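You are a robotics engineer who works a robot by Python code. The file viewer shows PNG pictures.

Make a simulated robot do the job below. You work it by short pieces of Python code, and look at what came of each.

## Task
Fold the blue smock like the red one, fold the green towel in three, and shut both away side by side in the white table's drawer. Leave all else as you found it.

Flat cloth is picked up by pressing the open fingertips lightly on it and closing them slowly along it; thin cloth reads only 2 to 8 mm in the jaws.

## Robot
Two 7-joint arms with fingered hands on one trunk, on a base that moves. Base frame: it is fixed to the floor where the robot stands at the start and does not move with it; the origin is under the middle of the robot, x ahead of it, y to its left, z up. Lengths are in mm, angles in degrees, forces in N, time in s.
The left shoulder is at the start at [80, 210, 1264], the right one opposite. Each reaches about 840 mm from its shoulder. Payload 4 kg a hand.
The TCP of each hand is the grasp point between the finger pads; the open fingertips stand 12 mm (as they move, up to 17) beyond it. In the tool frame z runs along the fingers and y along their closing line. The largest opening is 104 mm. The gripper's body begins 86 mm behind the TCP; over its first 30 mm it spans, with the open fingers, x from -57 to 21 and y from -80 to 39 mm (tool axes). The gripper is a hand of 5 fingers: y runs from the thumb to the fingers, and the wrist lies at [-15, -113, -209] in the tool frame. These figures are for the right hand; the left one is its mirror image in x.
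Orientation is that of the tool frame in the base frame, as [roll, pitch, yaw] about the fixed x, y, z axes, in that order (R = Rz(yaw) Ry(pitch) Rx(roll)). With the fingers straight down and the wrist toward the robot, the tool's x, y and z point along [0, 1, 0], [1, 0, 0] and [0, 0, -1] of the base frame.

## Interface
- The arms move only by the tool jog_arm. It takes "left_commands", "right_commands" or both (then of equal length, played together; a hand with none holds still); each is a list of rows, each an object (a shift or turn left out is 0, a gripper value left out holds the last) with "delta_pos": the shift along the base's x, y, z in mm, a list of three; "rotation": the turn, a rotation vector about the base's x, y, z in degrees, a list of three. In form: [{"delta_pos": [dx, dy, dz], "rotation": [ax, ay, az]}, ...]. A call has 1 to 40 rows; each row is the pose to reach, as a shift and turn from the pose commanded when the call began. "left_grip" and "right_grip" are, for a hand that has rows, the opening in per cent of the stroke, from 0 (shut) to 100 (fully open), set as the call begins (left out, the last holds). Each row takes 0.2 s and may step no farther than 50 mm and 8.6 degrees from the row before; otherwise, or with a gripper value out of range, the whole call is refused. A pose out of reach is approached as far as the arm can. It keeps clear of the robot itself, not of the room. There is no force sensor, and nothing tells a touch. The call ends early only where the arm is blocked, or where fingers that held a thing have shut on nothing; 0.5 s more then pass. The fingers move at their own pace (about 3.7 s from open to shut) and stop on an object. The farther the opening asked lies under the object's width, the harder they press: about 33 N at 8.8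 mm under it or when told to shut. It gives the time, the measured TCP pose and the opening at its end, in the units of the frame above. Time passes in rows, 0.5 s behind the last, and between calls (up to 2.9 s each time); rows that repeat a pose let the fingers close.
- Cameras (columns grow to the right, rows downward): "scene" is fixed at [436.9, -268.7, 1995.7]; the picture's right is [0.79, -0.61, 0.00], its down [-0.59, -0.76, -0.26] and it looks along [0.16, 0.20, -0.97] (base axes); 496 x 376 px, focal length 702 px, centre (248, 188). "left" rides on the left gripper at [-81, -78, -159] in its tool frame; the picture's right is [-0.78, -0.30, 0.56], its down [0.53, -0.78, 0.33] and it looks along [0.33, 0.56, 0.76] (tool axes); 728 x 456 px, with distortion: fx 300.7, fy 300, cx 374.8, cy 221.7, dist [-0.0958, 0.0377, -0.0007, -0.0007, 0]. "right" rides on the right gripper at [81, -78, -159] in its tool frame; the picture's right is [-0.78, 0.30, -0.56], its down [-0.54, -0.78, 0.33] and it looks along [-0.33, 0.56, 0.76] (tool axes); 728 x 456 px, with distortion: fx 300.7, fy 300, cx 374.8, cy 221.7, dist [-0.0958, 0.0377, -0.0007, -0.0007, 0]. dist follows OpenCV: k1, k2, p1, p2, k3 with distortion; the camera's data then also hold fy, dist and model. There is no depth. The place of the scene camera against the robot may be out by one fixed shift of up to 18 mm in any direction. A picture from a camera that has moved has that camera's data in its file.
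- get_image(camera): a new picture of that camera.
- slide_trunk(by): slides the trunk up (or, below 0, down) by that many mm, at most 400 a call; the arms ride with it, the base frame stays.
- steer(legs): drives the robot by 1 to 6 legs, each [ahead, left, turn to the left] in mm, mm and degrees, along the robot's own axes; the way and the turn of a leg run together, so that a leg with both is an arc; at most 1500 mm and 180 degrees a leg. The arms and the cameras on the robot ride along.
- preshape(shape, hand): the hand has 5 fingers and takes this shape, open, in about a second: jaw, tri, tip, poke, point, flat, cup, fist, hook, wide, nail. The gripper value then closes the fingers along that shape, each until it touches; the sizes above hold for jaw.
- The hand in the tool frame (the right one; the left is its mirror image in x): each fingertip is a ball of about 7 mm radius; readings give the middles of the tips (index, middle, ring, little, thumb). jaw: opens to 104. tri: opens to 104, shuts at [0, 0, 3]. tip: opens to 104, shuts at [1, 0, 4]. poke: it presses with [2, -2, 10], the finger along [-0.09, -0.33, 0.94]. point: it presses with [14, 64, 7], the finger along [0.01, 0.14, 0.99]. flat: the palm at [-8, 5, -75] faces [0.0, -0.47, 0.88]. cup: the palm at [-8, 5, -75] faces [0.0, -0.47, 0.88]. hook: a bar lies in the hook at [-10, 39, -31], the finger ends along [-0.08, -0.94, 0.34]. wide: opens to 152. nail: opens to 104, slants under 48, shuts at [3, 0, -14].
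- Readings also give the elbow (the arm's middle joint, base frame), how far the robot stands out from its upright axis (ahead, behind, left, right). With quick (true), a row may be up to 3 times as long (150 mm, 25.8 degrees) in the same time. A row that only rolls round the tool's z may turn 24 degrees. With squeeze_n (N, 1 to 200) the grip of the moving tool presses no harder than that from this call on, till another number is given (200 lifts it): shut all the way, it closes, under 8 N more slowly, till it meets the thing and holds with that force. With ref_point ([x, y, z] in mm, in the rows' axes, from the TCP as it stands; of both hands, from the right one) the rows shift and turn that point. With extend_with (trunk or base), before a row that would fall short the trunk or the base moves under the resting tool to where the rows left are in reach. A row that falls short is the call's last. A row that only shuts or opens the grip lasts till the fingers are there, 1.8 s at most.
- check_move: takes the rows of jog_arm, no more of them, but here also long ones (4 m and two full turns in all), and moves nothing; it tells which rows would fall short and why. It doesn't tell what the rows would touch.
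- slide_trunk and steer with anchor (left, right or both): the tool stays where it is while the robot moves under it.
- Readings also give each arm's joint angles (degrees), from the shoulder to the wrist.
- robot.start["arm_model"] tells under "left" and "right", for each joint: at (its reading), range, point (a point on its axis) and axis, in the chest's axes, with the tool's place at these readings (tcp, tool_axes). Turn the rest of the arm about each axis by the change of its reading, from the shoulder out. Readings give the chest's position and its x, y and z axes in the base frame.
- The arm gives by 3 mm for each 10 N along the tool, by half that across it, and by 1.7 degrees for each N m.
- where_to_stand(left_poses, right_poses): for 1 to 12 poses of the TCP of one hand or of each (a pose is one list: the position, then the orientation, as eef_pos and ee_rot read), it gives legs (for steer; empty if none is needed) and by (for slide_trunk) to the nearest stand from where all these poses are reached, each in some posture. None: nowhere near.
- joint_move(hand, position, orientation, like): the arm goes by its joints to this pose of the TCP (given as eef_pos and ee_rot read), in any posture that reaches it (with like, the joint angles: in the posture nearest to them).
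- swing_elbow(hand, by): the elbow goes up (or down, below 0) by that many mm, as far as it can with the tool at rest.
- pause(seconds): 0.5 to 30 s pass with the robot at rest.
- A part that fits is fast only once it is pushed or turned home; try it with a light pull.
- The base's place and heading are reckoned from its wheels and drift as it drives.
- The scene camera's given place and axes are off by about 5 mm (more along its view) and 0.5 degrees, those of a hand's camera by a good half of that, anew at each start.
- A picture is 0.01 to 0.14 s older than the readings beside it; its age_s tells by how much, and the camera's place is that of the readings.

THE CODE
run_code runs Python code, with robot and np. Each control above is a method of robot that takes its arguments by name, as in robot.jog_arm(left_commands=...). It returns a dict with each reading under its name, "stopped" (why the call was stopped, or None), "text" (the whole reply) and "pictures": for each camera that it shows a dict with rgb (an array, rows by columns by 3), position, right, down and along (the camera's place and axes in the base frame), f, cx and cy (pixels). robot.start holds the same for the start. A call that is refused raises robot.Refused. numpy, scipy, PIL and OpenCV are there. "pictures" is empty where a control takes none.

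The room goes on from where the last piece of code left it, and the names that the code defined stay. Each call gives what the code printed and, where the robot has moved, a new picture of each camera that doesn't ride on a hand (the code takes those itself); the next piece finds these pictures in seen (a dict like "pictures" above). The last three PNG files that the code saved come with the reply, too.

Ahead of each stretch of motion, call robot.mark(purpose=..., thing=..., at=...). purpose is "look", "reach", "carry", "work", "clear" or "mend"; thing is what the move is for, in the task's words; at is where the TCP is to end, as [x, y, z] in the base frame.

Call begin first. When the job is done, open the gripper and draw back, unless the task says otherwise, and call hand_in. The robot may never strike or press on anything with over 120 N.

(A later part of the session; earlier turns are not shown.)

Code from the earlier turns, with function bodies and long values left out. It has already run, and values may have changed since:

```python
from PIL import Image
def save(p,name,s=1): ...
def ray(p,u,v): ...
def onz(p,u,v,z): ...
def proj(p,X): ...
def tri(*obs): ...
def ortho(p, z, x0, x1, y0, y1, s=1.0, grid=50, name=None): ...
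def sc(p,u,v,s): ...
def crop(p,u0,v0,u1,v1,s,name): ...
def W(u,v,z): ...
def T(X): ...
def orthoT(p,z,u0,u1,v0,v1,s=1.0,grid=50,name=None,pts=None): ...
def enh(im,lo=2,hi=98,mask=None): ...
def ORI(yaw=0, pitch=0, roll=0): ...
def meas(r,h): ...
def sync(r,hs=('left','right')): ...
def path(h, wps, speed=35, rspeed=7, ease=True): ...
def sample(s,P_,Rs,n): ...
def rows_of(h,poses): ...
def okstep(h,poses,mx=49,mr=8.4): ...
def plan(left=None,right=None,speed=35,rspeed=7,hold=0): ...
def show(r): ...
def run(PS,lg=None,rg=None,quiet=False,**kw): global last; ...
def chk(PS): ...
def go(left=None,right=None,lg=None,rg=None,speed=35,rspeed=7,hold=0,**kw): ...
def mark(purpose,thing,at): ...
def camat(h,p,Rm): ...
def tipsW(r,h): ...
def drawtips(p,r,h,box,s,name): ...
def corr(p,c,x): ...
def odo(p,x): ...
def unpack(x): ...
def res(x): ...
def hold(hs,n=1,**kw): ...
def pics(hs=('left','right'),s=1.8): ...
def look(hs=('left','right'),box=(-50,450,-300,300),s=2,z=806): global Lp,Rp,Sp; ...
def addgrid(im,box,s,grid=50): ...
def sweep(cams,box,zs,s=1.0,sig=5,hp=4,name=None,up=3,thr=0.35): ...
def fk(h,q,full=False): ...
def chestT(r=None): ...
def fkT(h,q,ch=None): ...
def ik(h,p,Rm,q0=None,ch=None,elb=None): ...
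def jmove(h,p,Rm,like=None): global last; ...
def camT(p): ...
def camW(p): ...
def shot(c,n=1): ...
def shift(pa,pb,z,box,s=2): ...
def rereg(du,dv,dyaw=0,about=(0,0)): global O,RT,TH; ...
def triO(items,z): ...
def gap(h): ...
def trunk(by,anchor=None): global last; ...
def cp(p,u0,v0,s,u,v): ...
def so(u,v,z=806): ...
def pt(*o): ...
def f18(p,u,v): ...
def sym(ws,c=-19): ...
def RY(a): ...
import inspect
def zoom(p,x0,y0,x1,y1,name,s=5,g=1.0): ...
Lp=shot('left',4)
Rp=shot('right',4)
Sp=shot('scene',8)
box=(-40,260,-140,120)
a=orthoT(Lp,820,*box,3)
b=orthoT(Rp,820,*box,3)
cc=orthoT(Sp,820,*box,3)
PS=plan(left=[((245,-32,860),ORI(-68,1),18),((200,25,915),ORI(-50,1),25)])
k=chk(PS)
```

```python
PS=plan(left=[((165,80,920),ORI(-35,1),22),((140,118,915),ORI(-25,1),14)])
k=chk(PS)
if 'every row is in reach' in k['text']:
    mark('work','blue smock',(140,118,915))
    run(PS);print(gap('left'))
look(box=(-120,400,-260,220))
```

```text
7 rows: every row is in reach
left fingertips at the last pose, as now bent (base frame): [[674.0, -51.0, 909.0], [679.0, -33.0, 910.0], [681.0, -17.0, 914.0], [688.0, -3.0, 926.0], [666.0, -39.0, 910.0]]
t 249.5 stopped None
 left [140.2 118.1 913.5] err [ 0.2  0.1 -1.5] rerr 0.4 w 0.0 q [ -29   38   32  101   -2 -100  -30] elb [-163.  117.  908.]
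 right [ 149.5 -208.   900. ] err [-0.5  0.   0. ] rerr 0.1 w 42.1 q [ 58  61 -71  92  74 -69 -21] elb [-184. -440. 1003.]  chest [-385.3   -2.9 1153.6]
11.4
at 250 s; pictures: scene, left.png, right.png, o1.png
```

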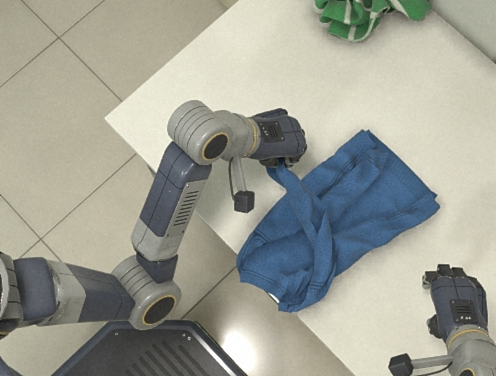

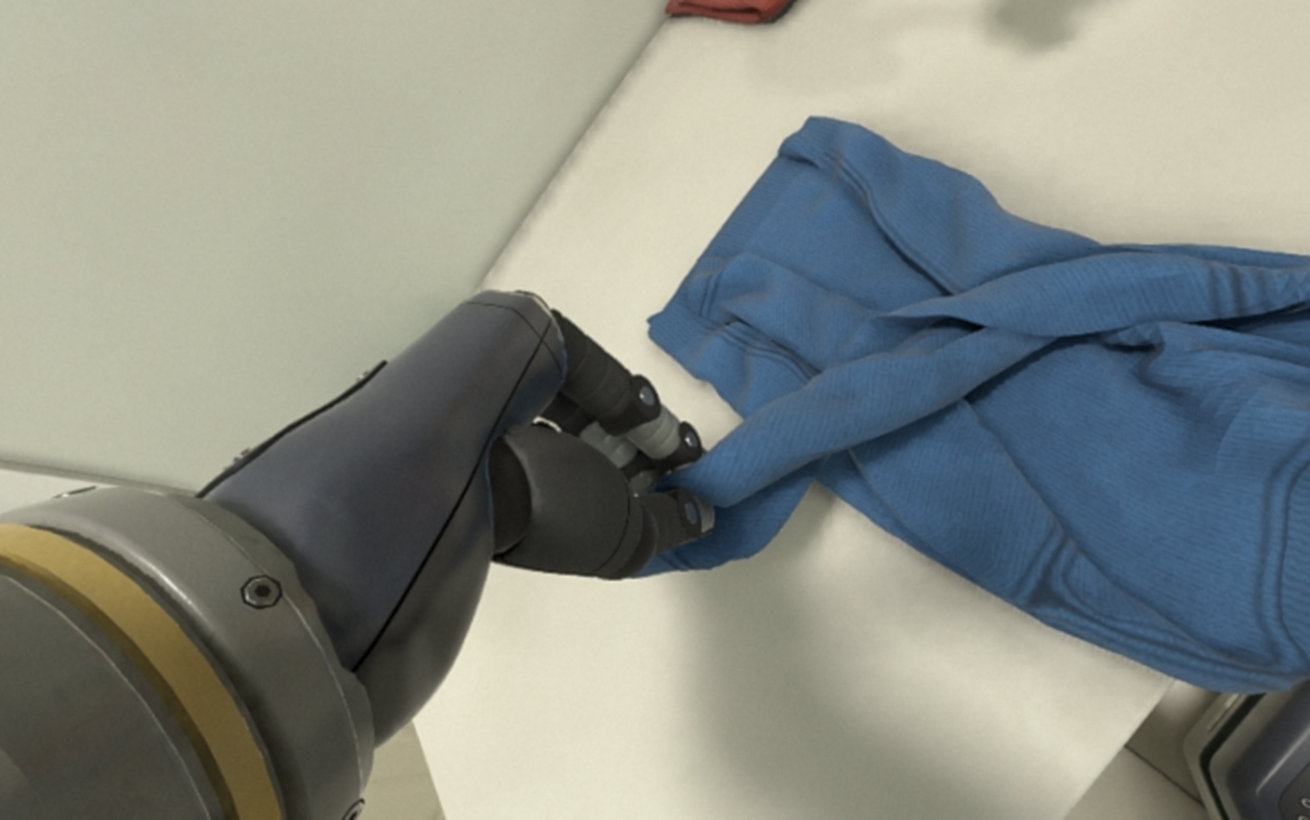

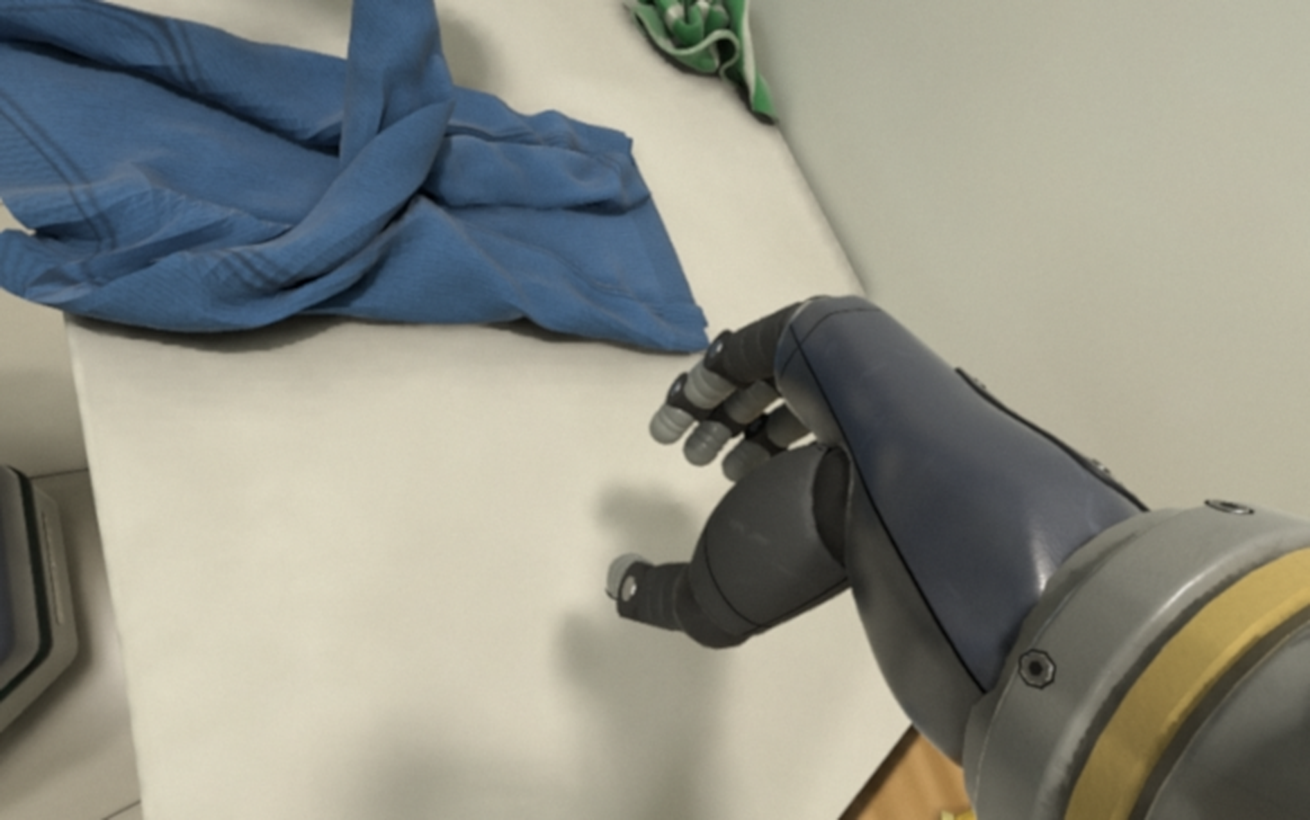

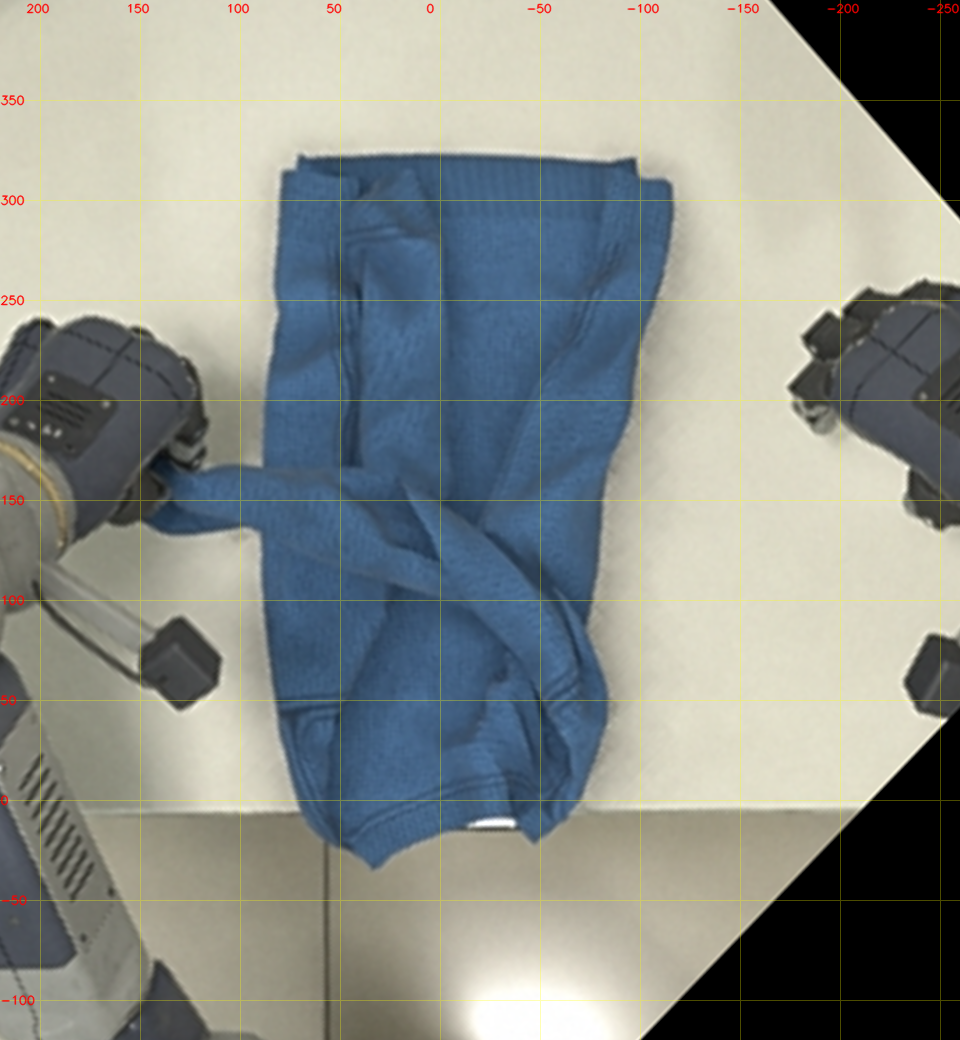

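```python
Lp=shot('left',4);Rp=shot('right',4);Sp=shot('scene',8)
box=(60,340,-140,60)
Z,C=sweep([Lp,Rp,Sp],box,np.arange(800,856,0.8),sig=4,name='h.png',thr=0.25)
ims=[orthoT(p,812,*box,2.5) for p in (Lp,Sp,Rp)]
Image.fromarray((255*(np.hstack(ims)/255.)**0.7).astype(np.uint8)).save('a.png')
zoom(Lp,400,50,650,230,'b.png',5,0.65)
```

```text
at 250 s; pictures: h.png, a.png, b.png
```

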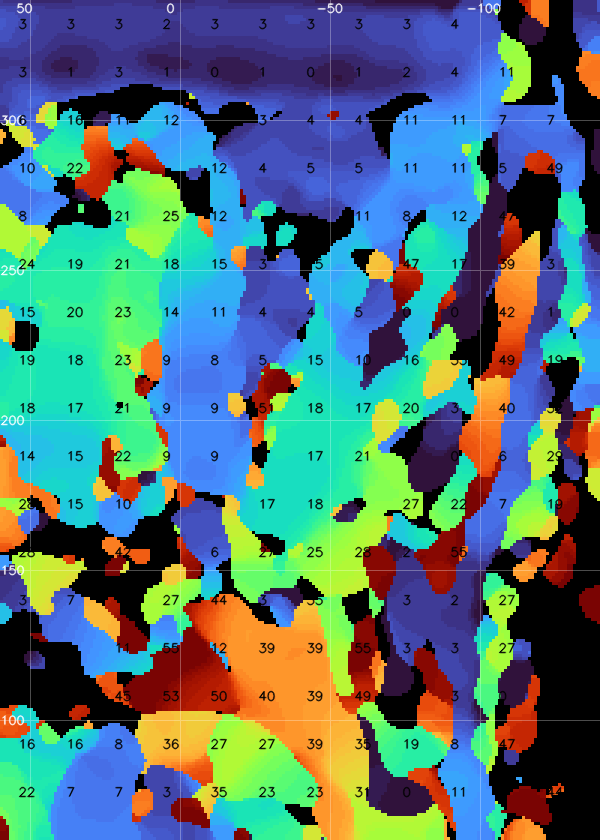

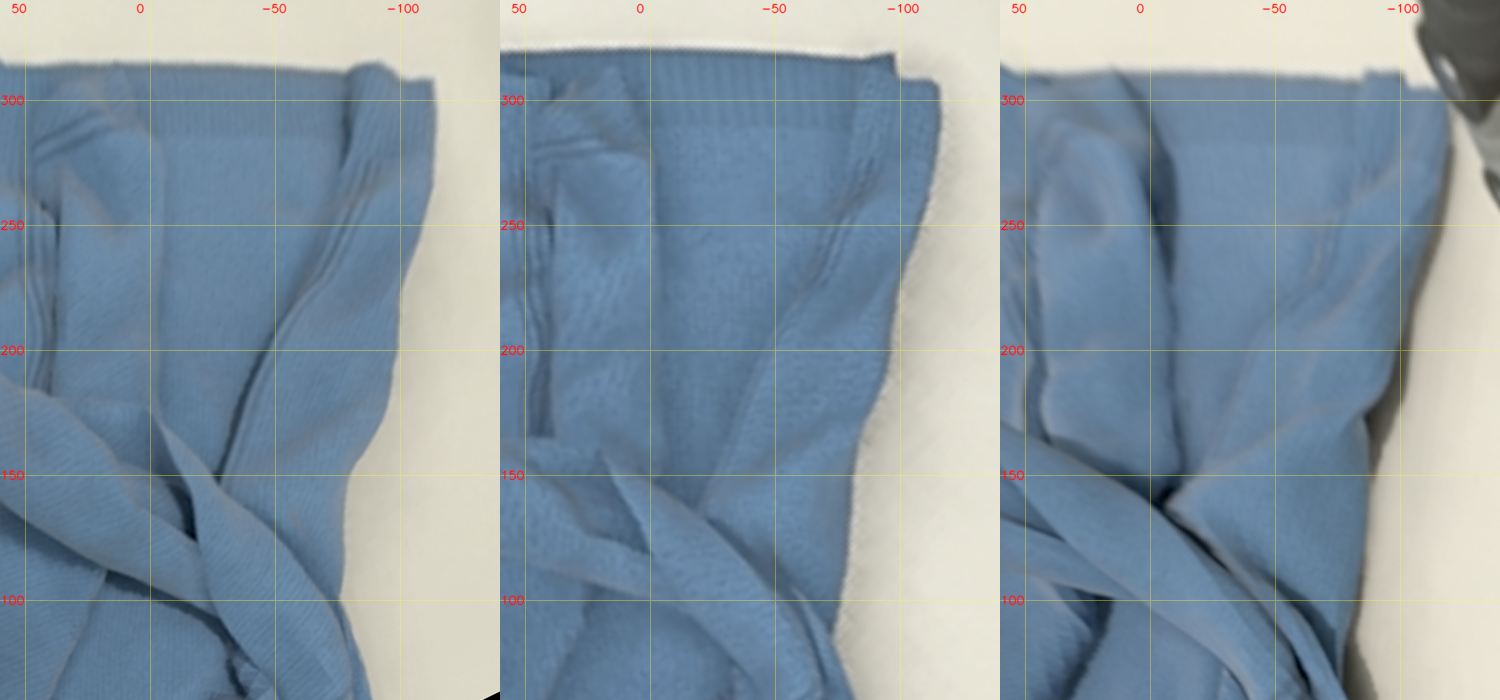

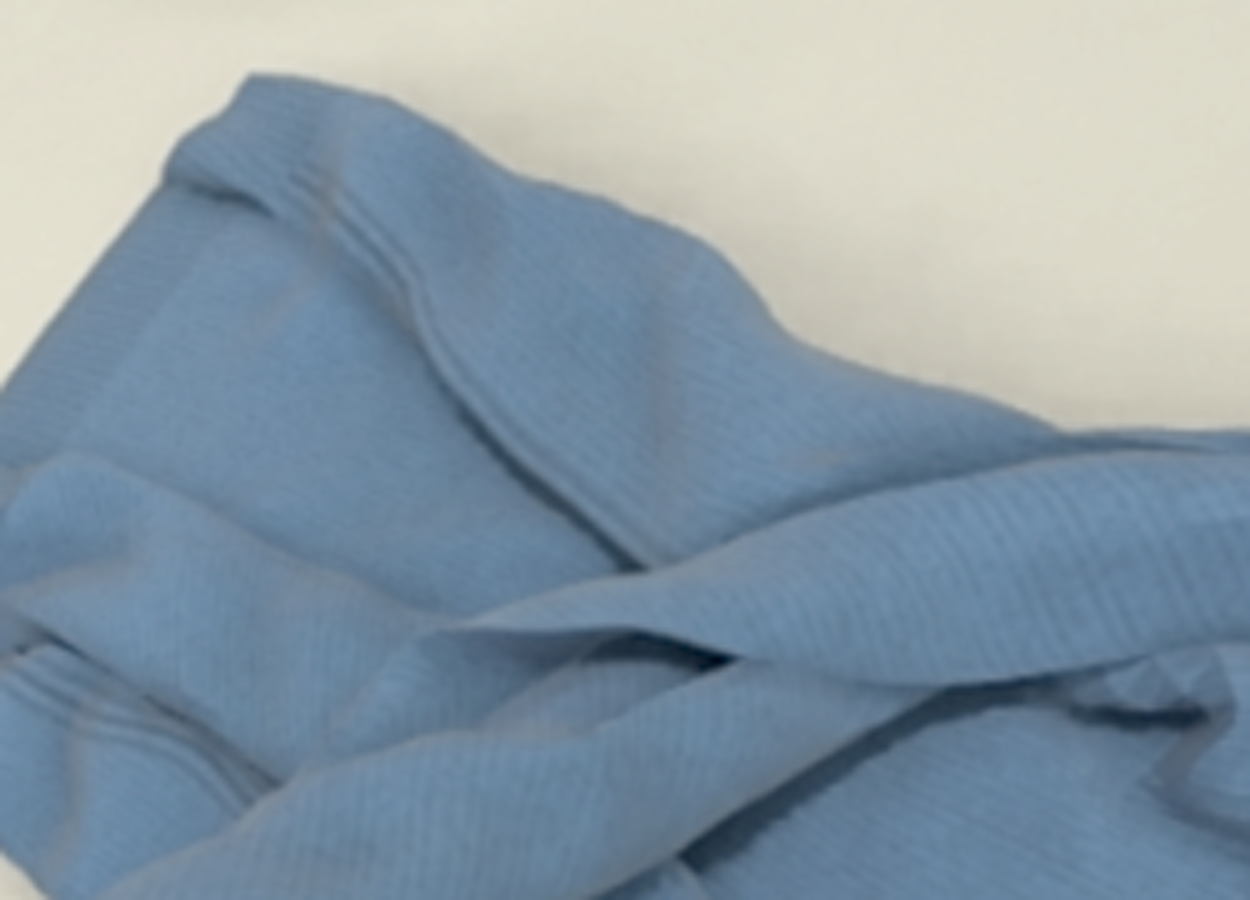

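```python
PS=plan(left=[((138,95,955),ORI(-25,1),22),((135,60,985),ORI(-25,1),22)],right=[((205,-160,895),ORI(58,2)),((248,-110,875),ORI(70,1))])
k=chk(PS)
if 'every row is in reach' in k['text']:
    mark('work','blue smock',(135,60,985))
    run(PS,rg=45);print(gap('left'))
look(box=(-120,400,-260,220))
```

```text
5 rows: every row is in reach
left fingertips at the last pose, as now bent (base frame): [[675.0, -110.0, 979.0], [680.0, -91.0, 980.0], [682.0, -75.0, 984.0], [689.0, -61.0, 996.0], [667.0, -97.0, 980.0]]
right fingertips at the last pose, as now bent (base frame): [[805.0, -228.0, 872.0], [822.0, -232.0, 872.0], [837.0, -236.0, 876.0], [853.0, -238.0, 888.0], [797.0, -287.0, 871.0]]
t 251.0 stopped None
 left [135.1  60.1 984.2] err [ 0.1  0.1 -0.8] rerr 0.2 w 0.0 q [ -33   49   25  100  -10 -108  -21] elb [-134.   84.  944.]
 right [ 247.6 -109.4  875.3] err [-0.4  0.6  0.3] rerr 0.2 w 45.6 q [ 24  71 -65  48  90 -71 -54] elb [ -56. -340. 1050.]  chest [-384.5   -2.4 1153.9]
11.4
at 251 s; pictures: scene, left.png, right.png, o1.png
```

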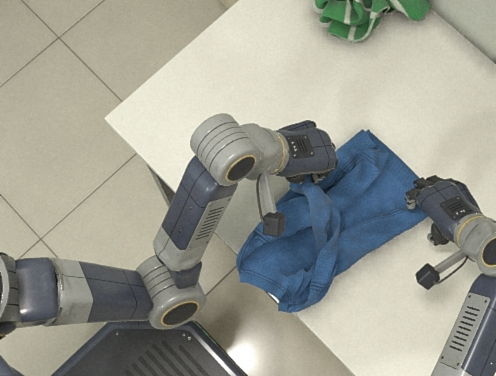

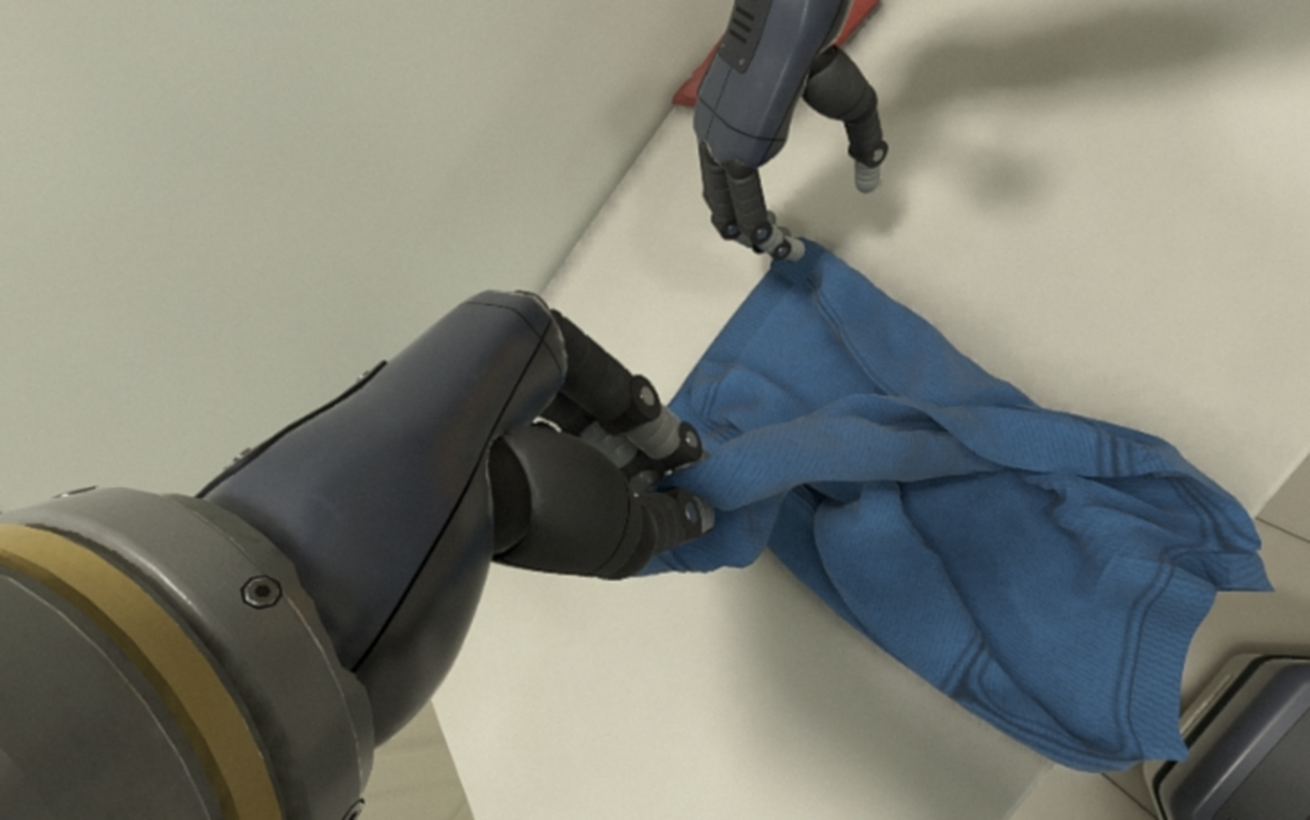

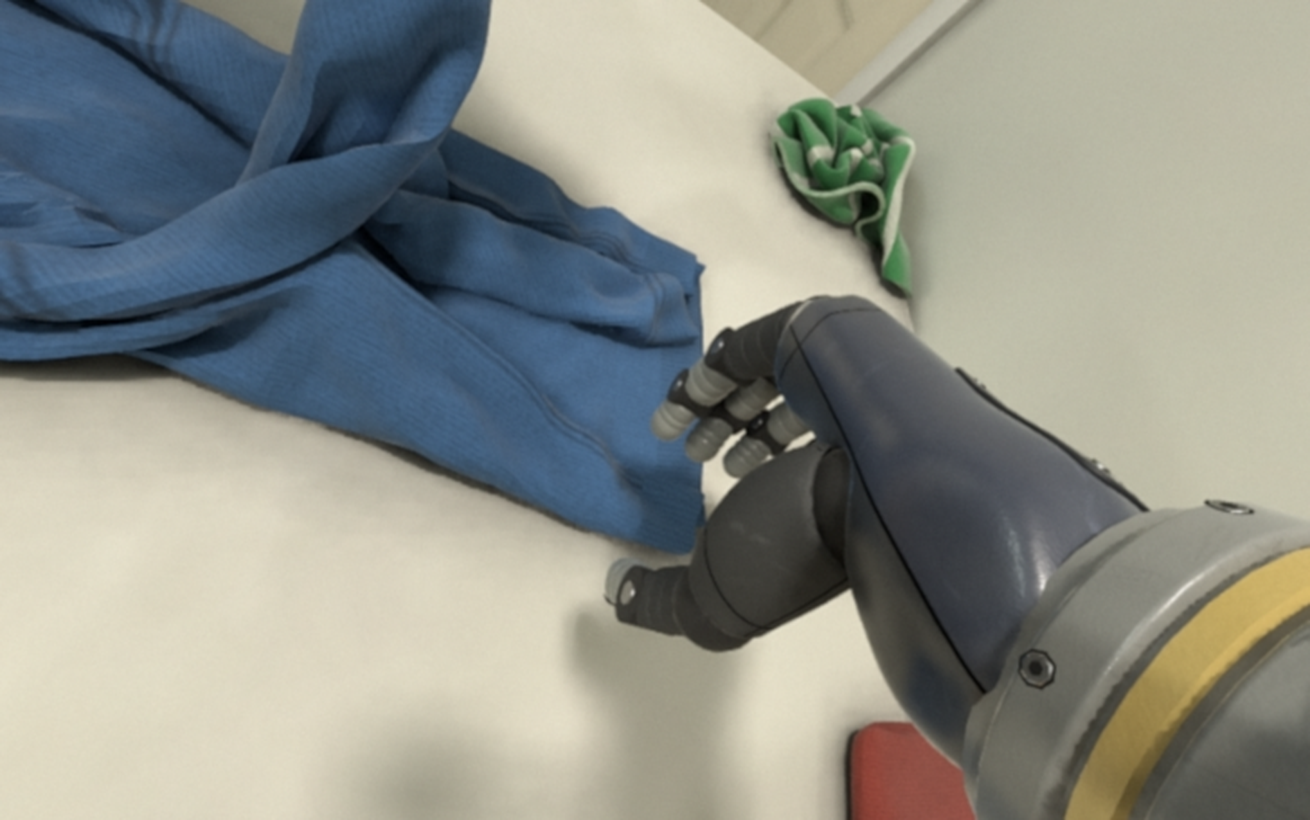

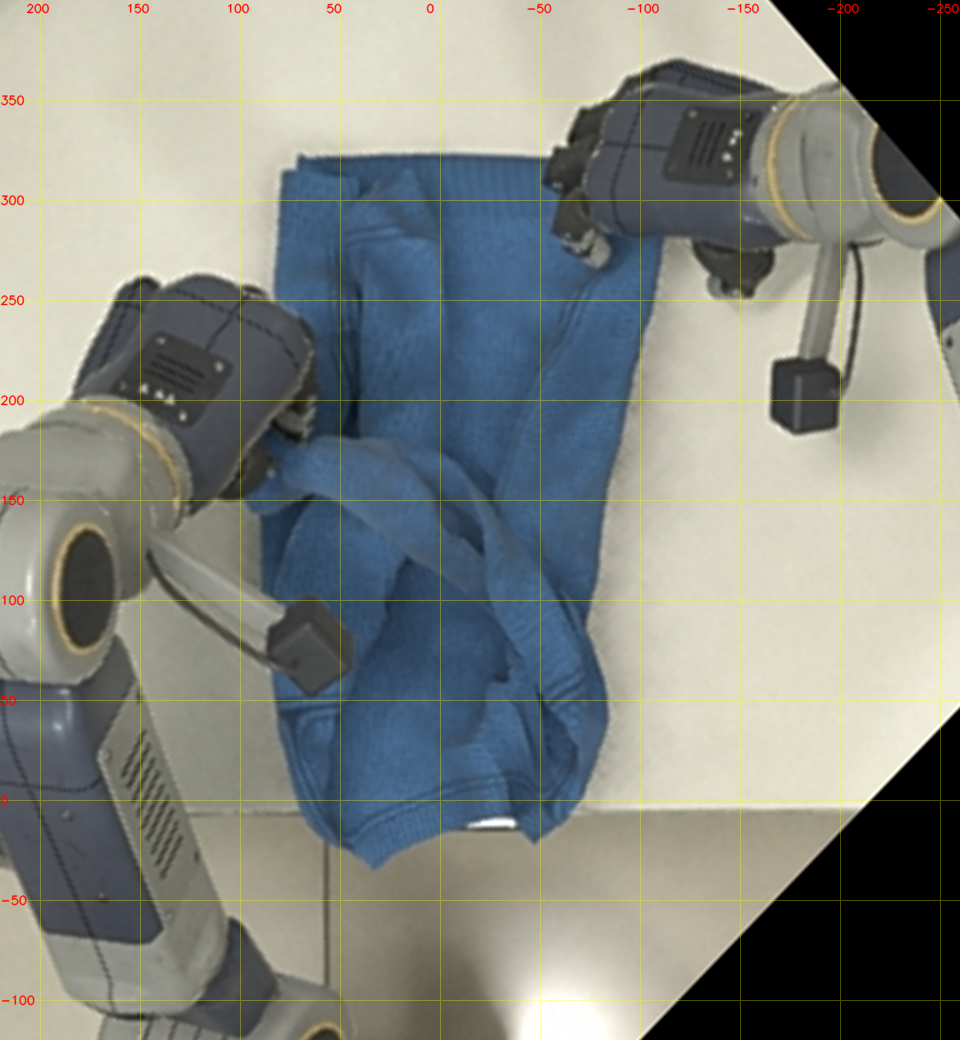

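```python
Lp=shot('left',4);Rp=shot('right',4);Sp=shot('scene',8)
box=(100,340,-140,20)
Z,C=sweep([Lp,Rp],box,np.arange(800,866,0.8),sig=4,name='h.png',thr=0.25,up=4)
ims=[orthoT(p,815,*box,3) for p in (Lp,Sp,Rp)]
Image.fromarray((255*(np.hstack(ims)/255.)**0.7).astype(np.uint8)).save('a.png')
zoom(Lp,390,100,600,260,'b.png',5,0.65)
```

```text
at 251 s; pictures: h.png, a.png, b.png
```

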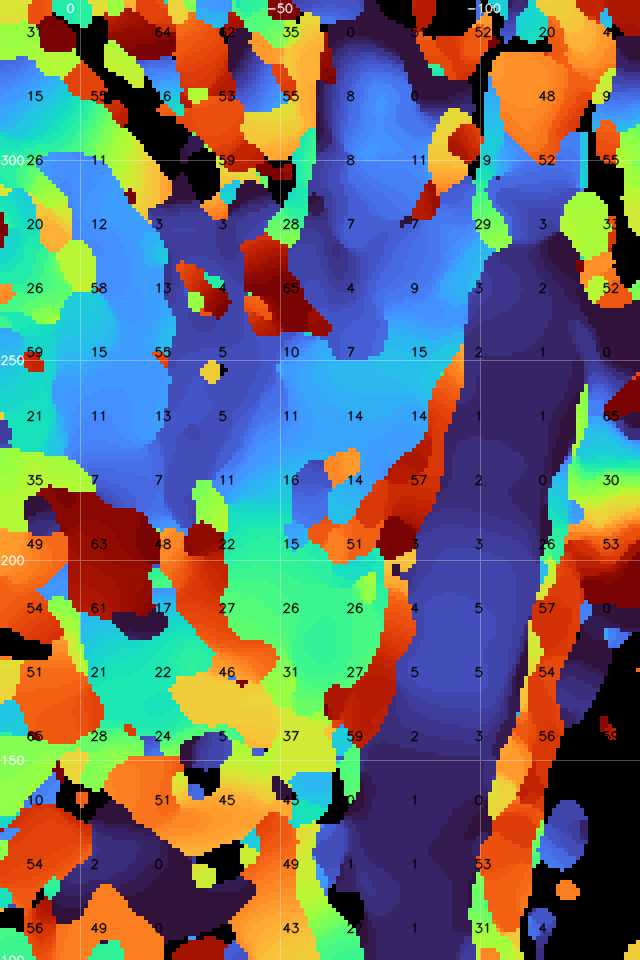

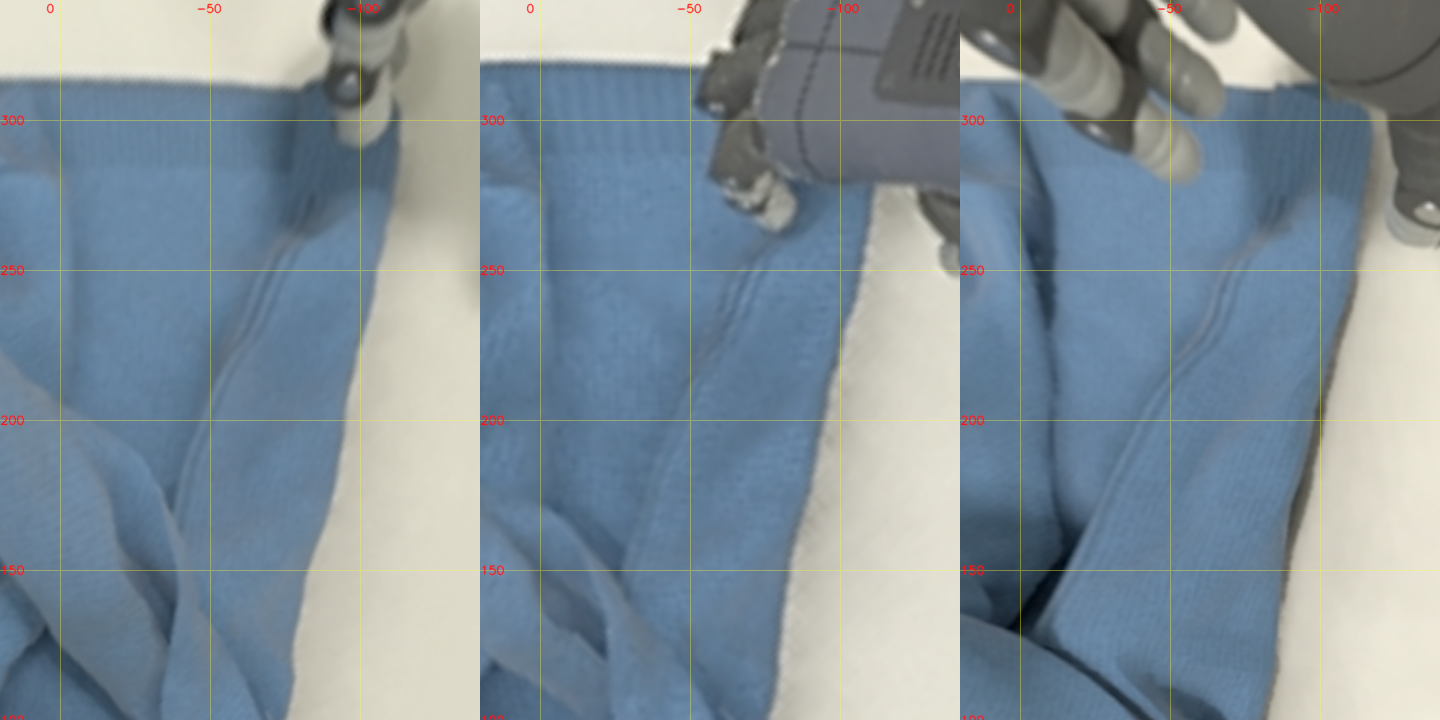

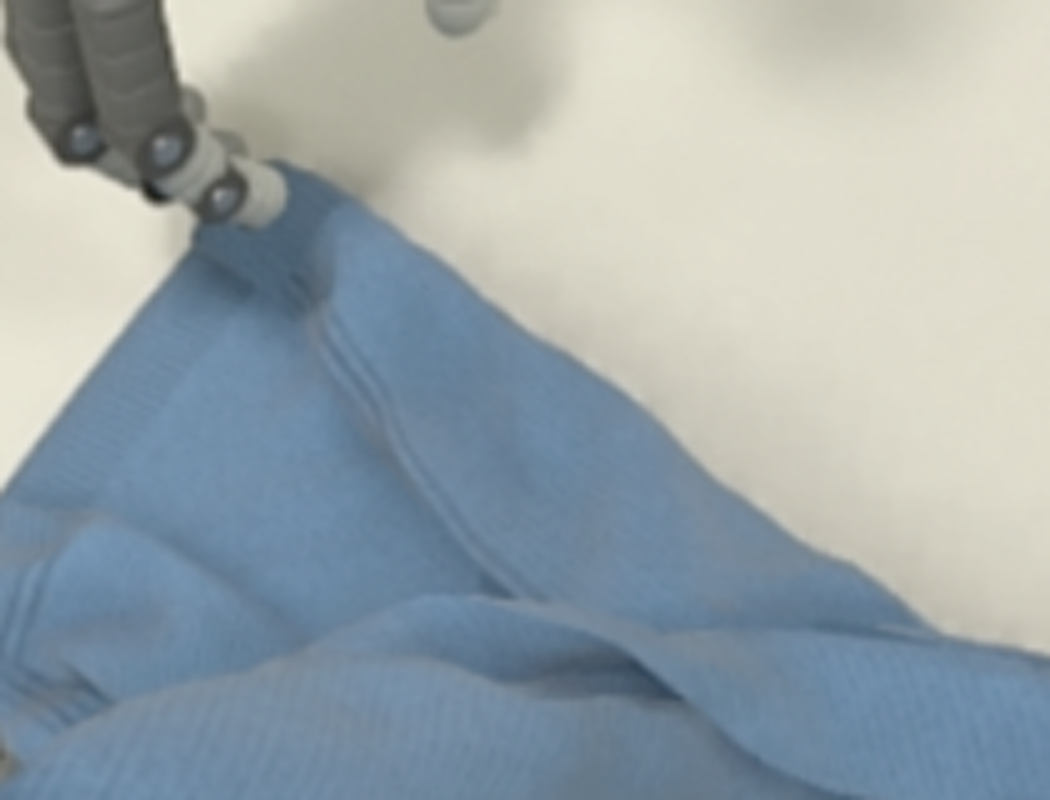

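```python
PS=plan(right=[((248,-86,842),ORI(65,1),25),((248,-84,818.3),None,9)])
k=chk(PS)
if 'every row is in reach' in k['text']:
    mark('reach','blue smock',(248,-84,818))
    run(PS,rg=46)
    hold(['right'],3,rg=0,squeeze_n=7);print(gap('right'))
    mark('work','blue smock',(250,-66,848))
    go(right=[((250,-66,848),ORI(70,1),10)]);print(gap('right'))
look(box=(-120,400,-260,220))
```

```text
5 rows: every row is in reach
right fingertips at the last pose, as now bent (base frame): [[805.0, -201.0, 815.0], [822.0, -206.0, 815.0], [838.0, -211.0, 819.0], [853.0, -215.0, 831.0], [791.0, -261.0, 815.0]]
t 252.8 stopped None
 left [135.3  60.1 983.7] err [ 0.3  0.1 -1.3] rerr 0.2 w 0.0 q [ -33   49   25  100  -10 -108  -21] elb [-134.   85.  944.]
 right [247.3 -83.4 818.2] err [-0.7  0.6 -0.1] rerr 0.2 w 45.6 q [ 21  65 -67  48  84 -62 -50] elb [ -63. -325. 1020.]  chest [-384.7   -2.4 1153.9]
t 255.9 stopped None
 left [135.3  60.1 983.7] err [ 0.3  0.1 -1.3] rerr 0.2 w 0.0 q [ -33   49   25  100  -10 -108  -21] elb [-134.   85.  944.]
 right [247.3 -83.6 818.5] err [-0.7  0.4  0.2] rerr 0.2 w 0.0 q [ 21  65 -67  48  84 -62 -50] elb [ -63. -325. 1020.]  chest [-384.7   -2.4 1153.9]
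13.0
t 257.1 stopped None
 left [135.3  60.2 983.7] err [ 0.3  0.2 -1.3] rerr 0.2 w 0.0 q [ -33   49   25  100  -10 -108  -21] elb [-134.   85.  944.]
 right [249.8 -66.1 847.6] err [-0.2 -0.1 -0.4] rerr 0.3 w 0.0 q [ 18  69 -65  46  87 -67 -53] elb [ -49. -312. 1037.]  chest [-384.6   -2.3 1153.9]
13.0
at 257 s; pictures: scene, left.png, right.png, o1.png
```

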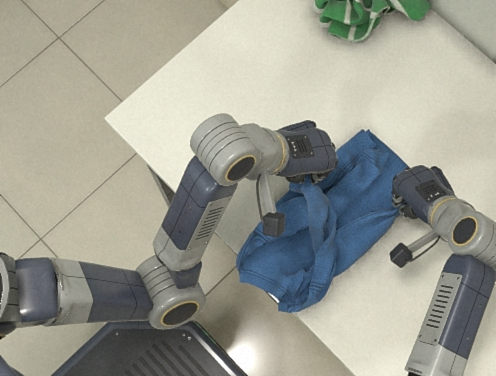

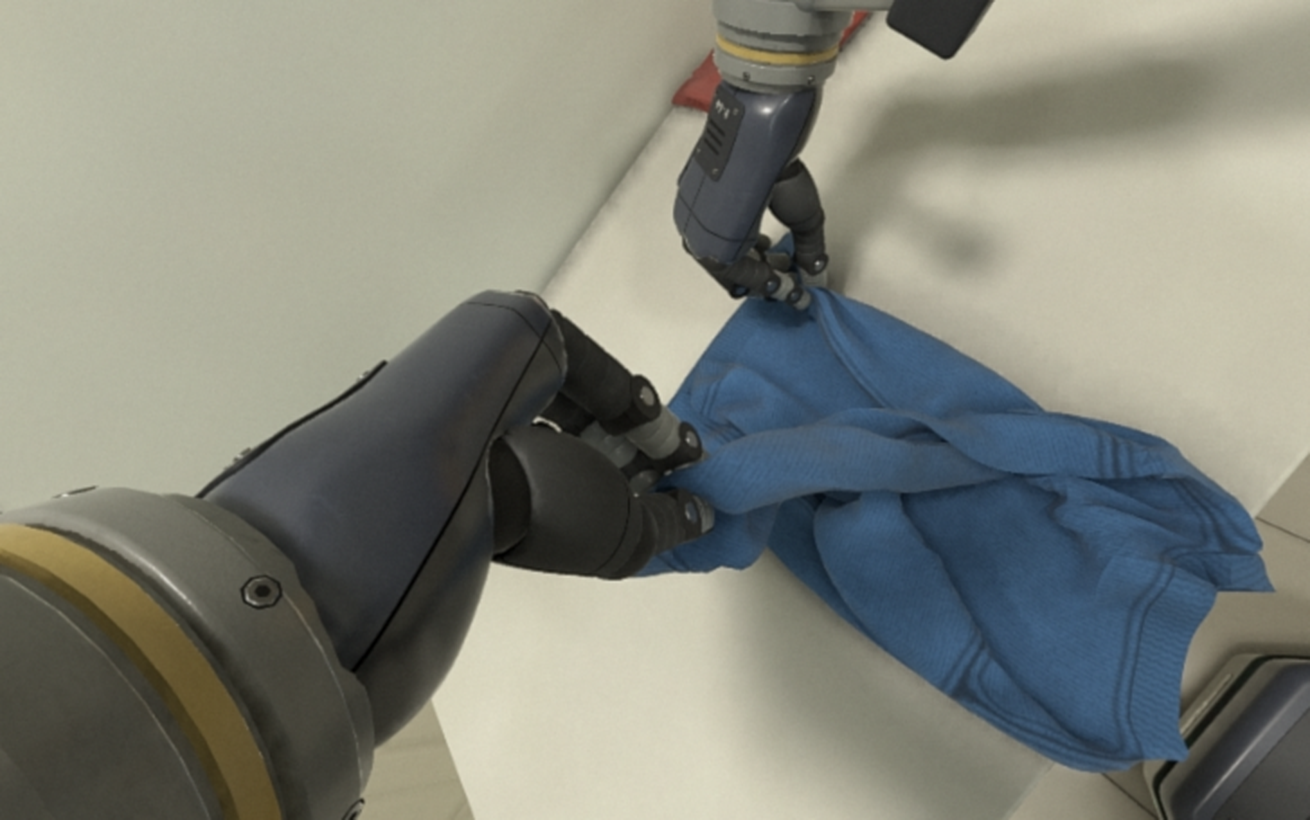

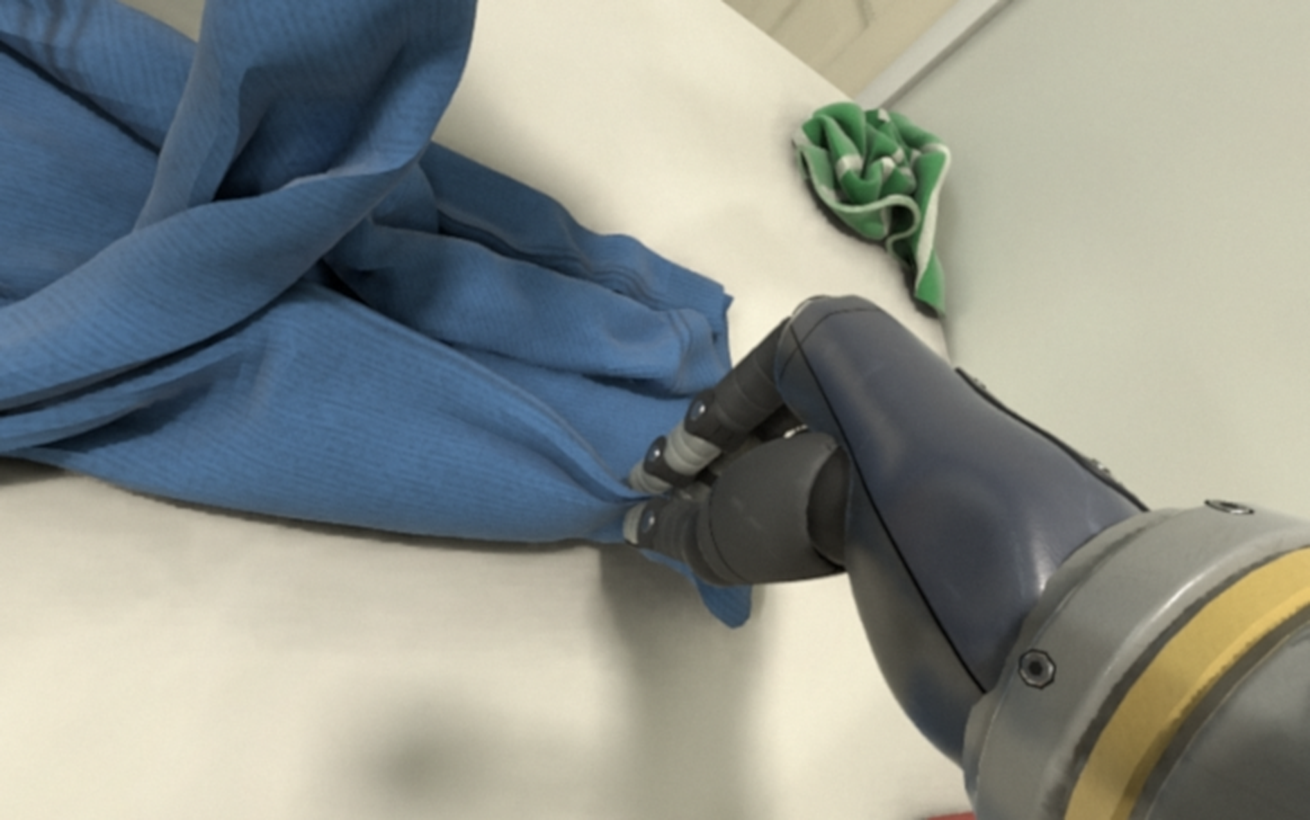

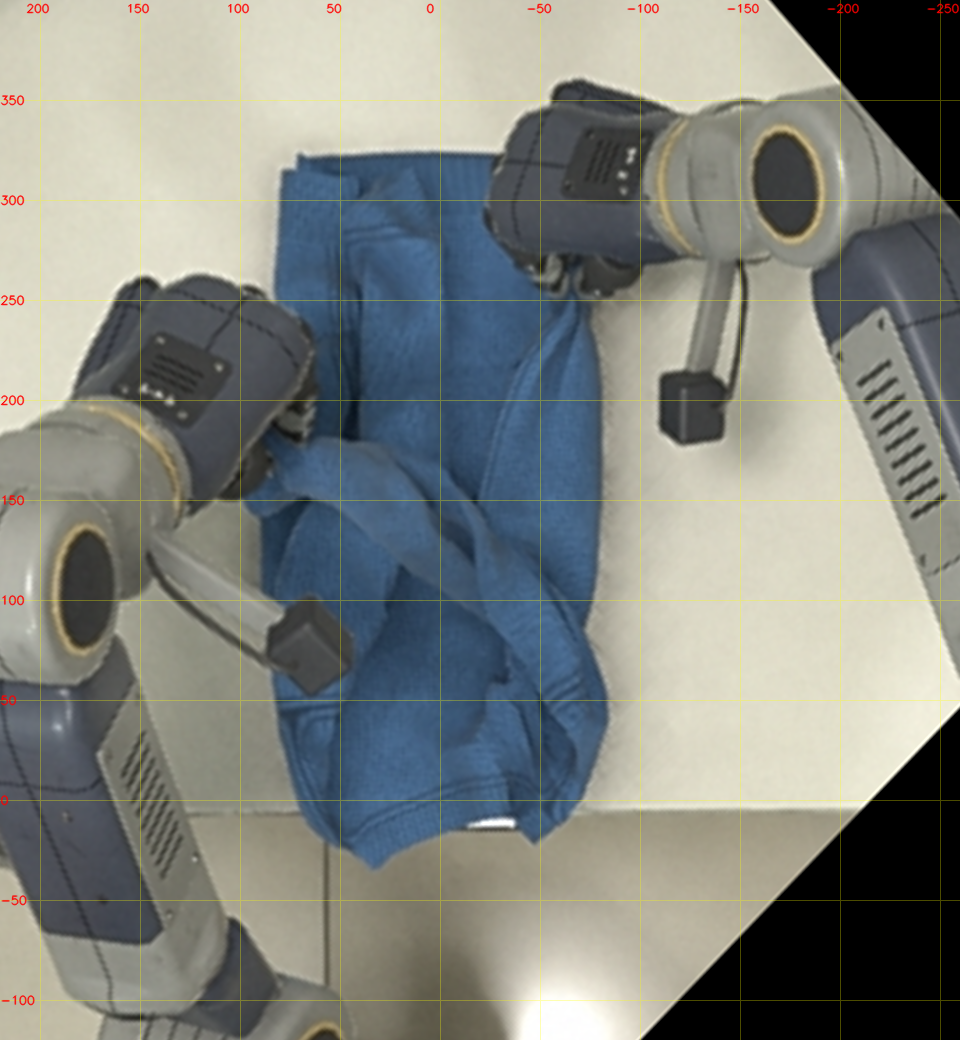

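```python
Lp=shot('left',4);Rp=shot('right',4)
zoom(Lp,380,100,520,220,'a.png',8,0.6);zoom(Rp,310,240,470,370,'b.png',7,0.6)
print(onz(Rp,408,347,803) if 0 else '')
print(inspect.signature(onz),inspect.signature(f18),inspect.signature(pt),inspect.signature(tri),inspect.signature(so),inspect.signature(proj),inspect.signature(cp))
print(T(onz(Rp,408,347,803)),T(onz(Rp,408,347,815)))
```

```text
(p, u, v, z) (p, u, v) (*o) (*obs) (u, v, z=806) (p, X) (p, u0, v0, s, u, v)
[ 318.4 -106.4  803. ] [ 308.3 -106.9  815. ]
at 257 s; pictures: a.png, b.png
```

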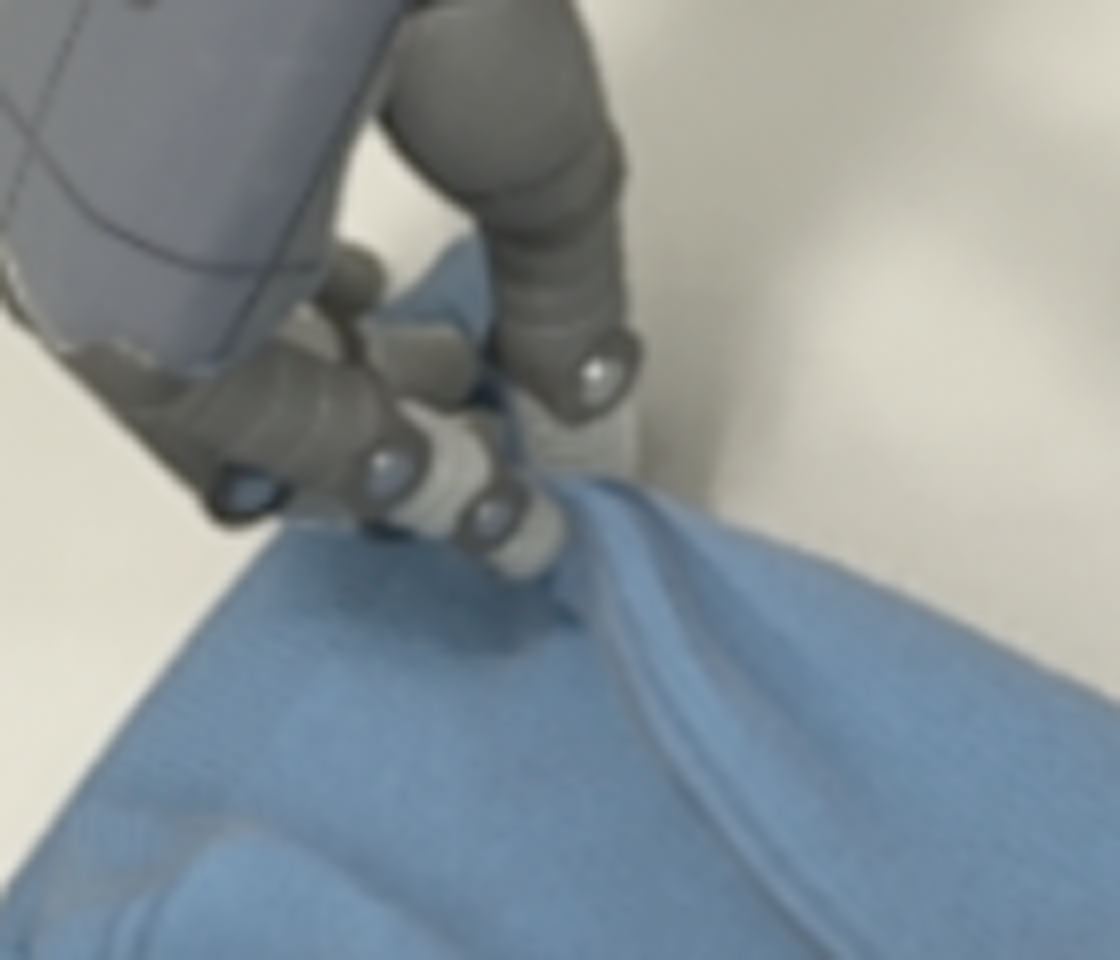

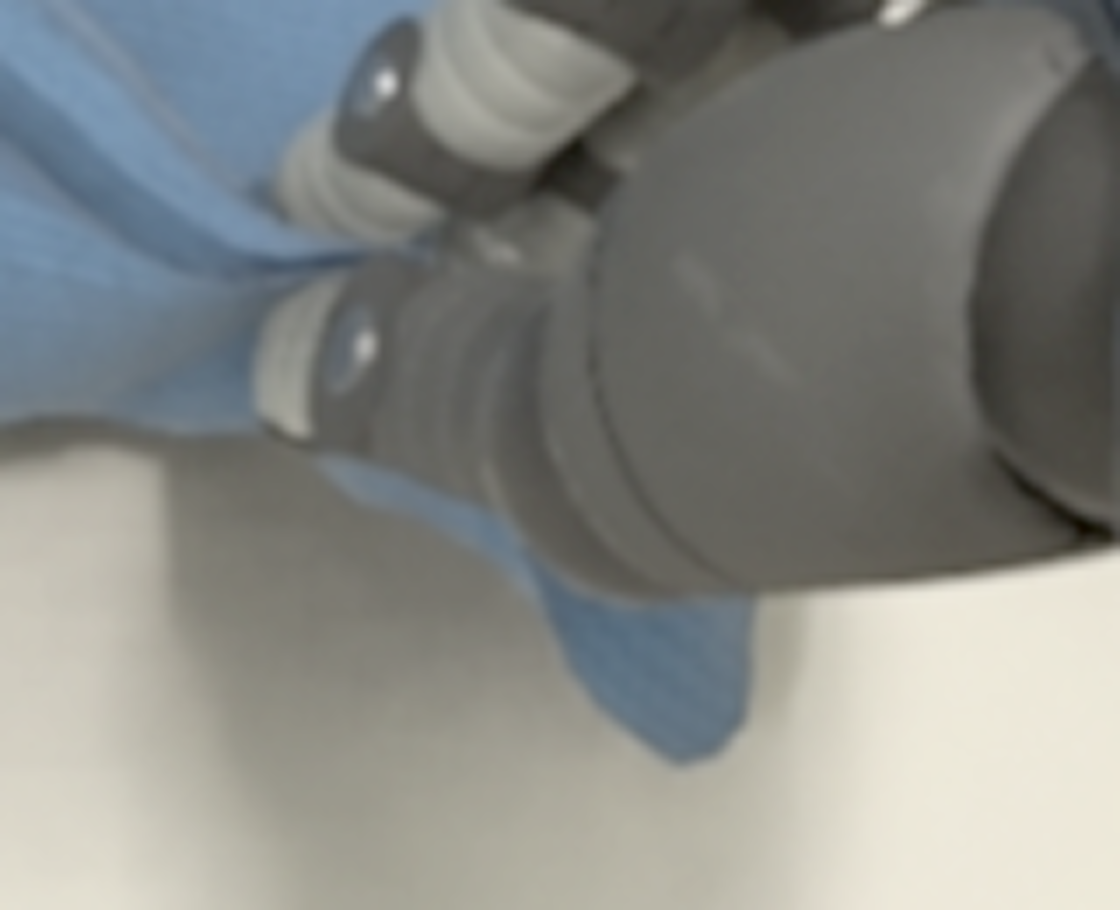

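```python
print(pt((Lp,439.4,129.8),(Rp,408,349)))
PS=plan(left=[((138,82,962),ORI(-25,1),22),((140,108,925),ORI(-25,1),22)],right=[((252,-52,848),ORI(88,-8,-4),12),((252,-38,836),ORI(102,-16,-8),12)])
k=chk(PS)
if 'every row is in reach' in k['text']:
    mark('work','blue smock',(252,-38,836))
    run(PS);print(gap('left'),gap('right'))
    look(box=(-120,400,-260,220))
```

```text
[ 303.9 -108.4  823.3] [2.0, 2.0]
[ 303.9 -108.4  823.3]
6 rows: every row is in reach
left fingertips at the last pose, as now bent (base frame): [[675.0, -61.0, 919.0], [680.0, -43.0, 920.0], [682.0, -26.0, 924.0], [689.0, -13.0, 936.0], [667.0, -49.0, 920.0]]
right fingertips at the last pose, as now bent (base frame): [[795.0, -185.0, 829.0], [811.0, -181.0, 832.0], [827.0, -176.0, 840.0], [837.0, -168.0, 853.0], [805.0, -196.0, 834.0]]
t 259.1 stopped None
 left [140.1 108.8 923.7] err [ 0.1  0.8 -1.3] rerr 0.2 w 0.0 q [ -29   39   30  102   -3 -101  -27] elb [-159.  115.  911.]
 right [252.2 -38.1 836. ] err [ 0.2 -0.1  0. ] rerr 0.2 w 0.0 q [  1  76 -70  28  86 -76 -83] elb [ -18. -236. 1077.]  chest [-384.6   -2.3 1153.9]
11.4 13.0
at 259 s; pictures: scene, left.png, right.png, o1.png
```

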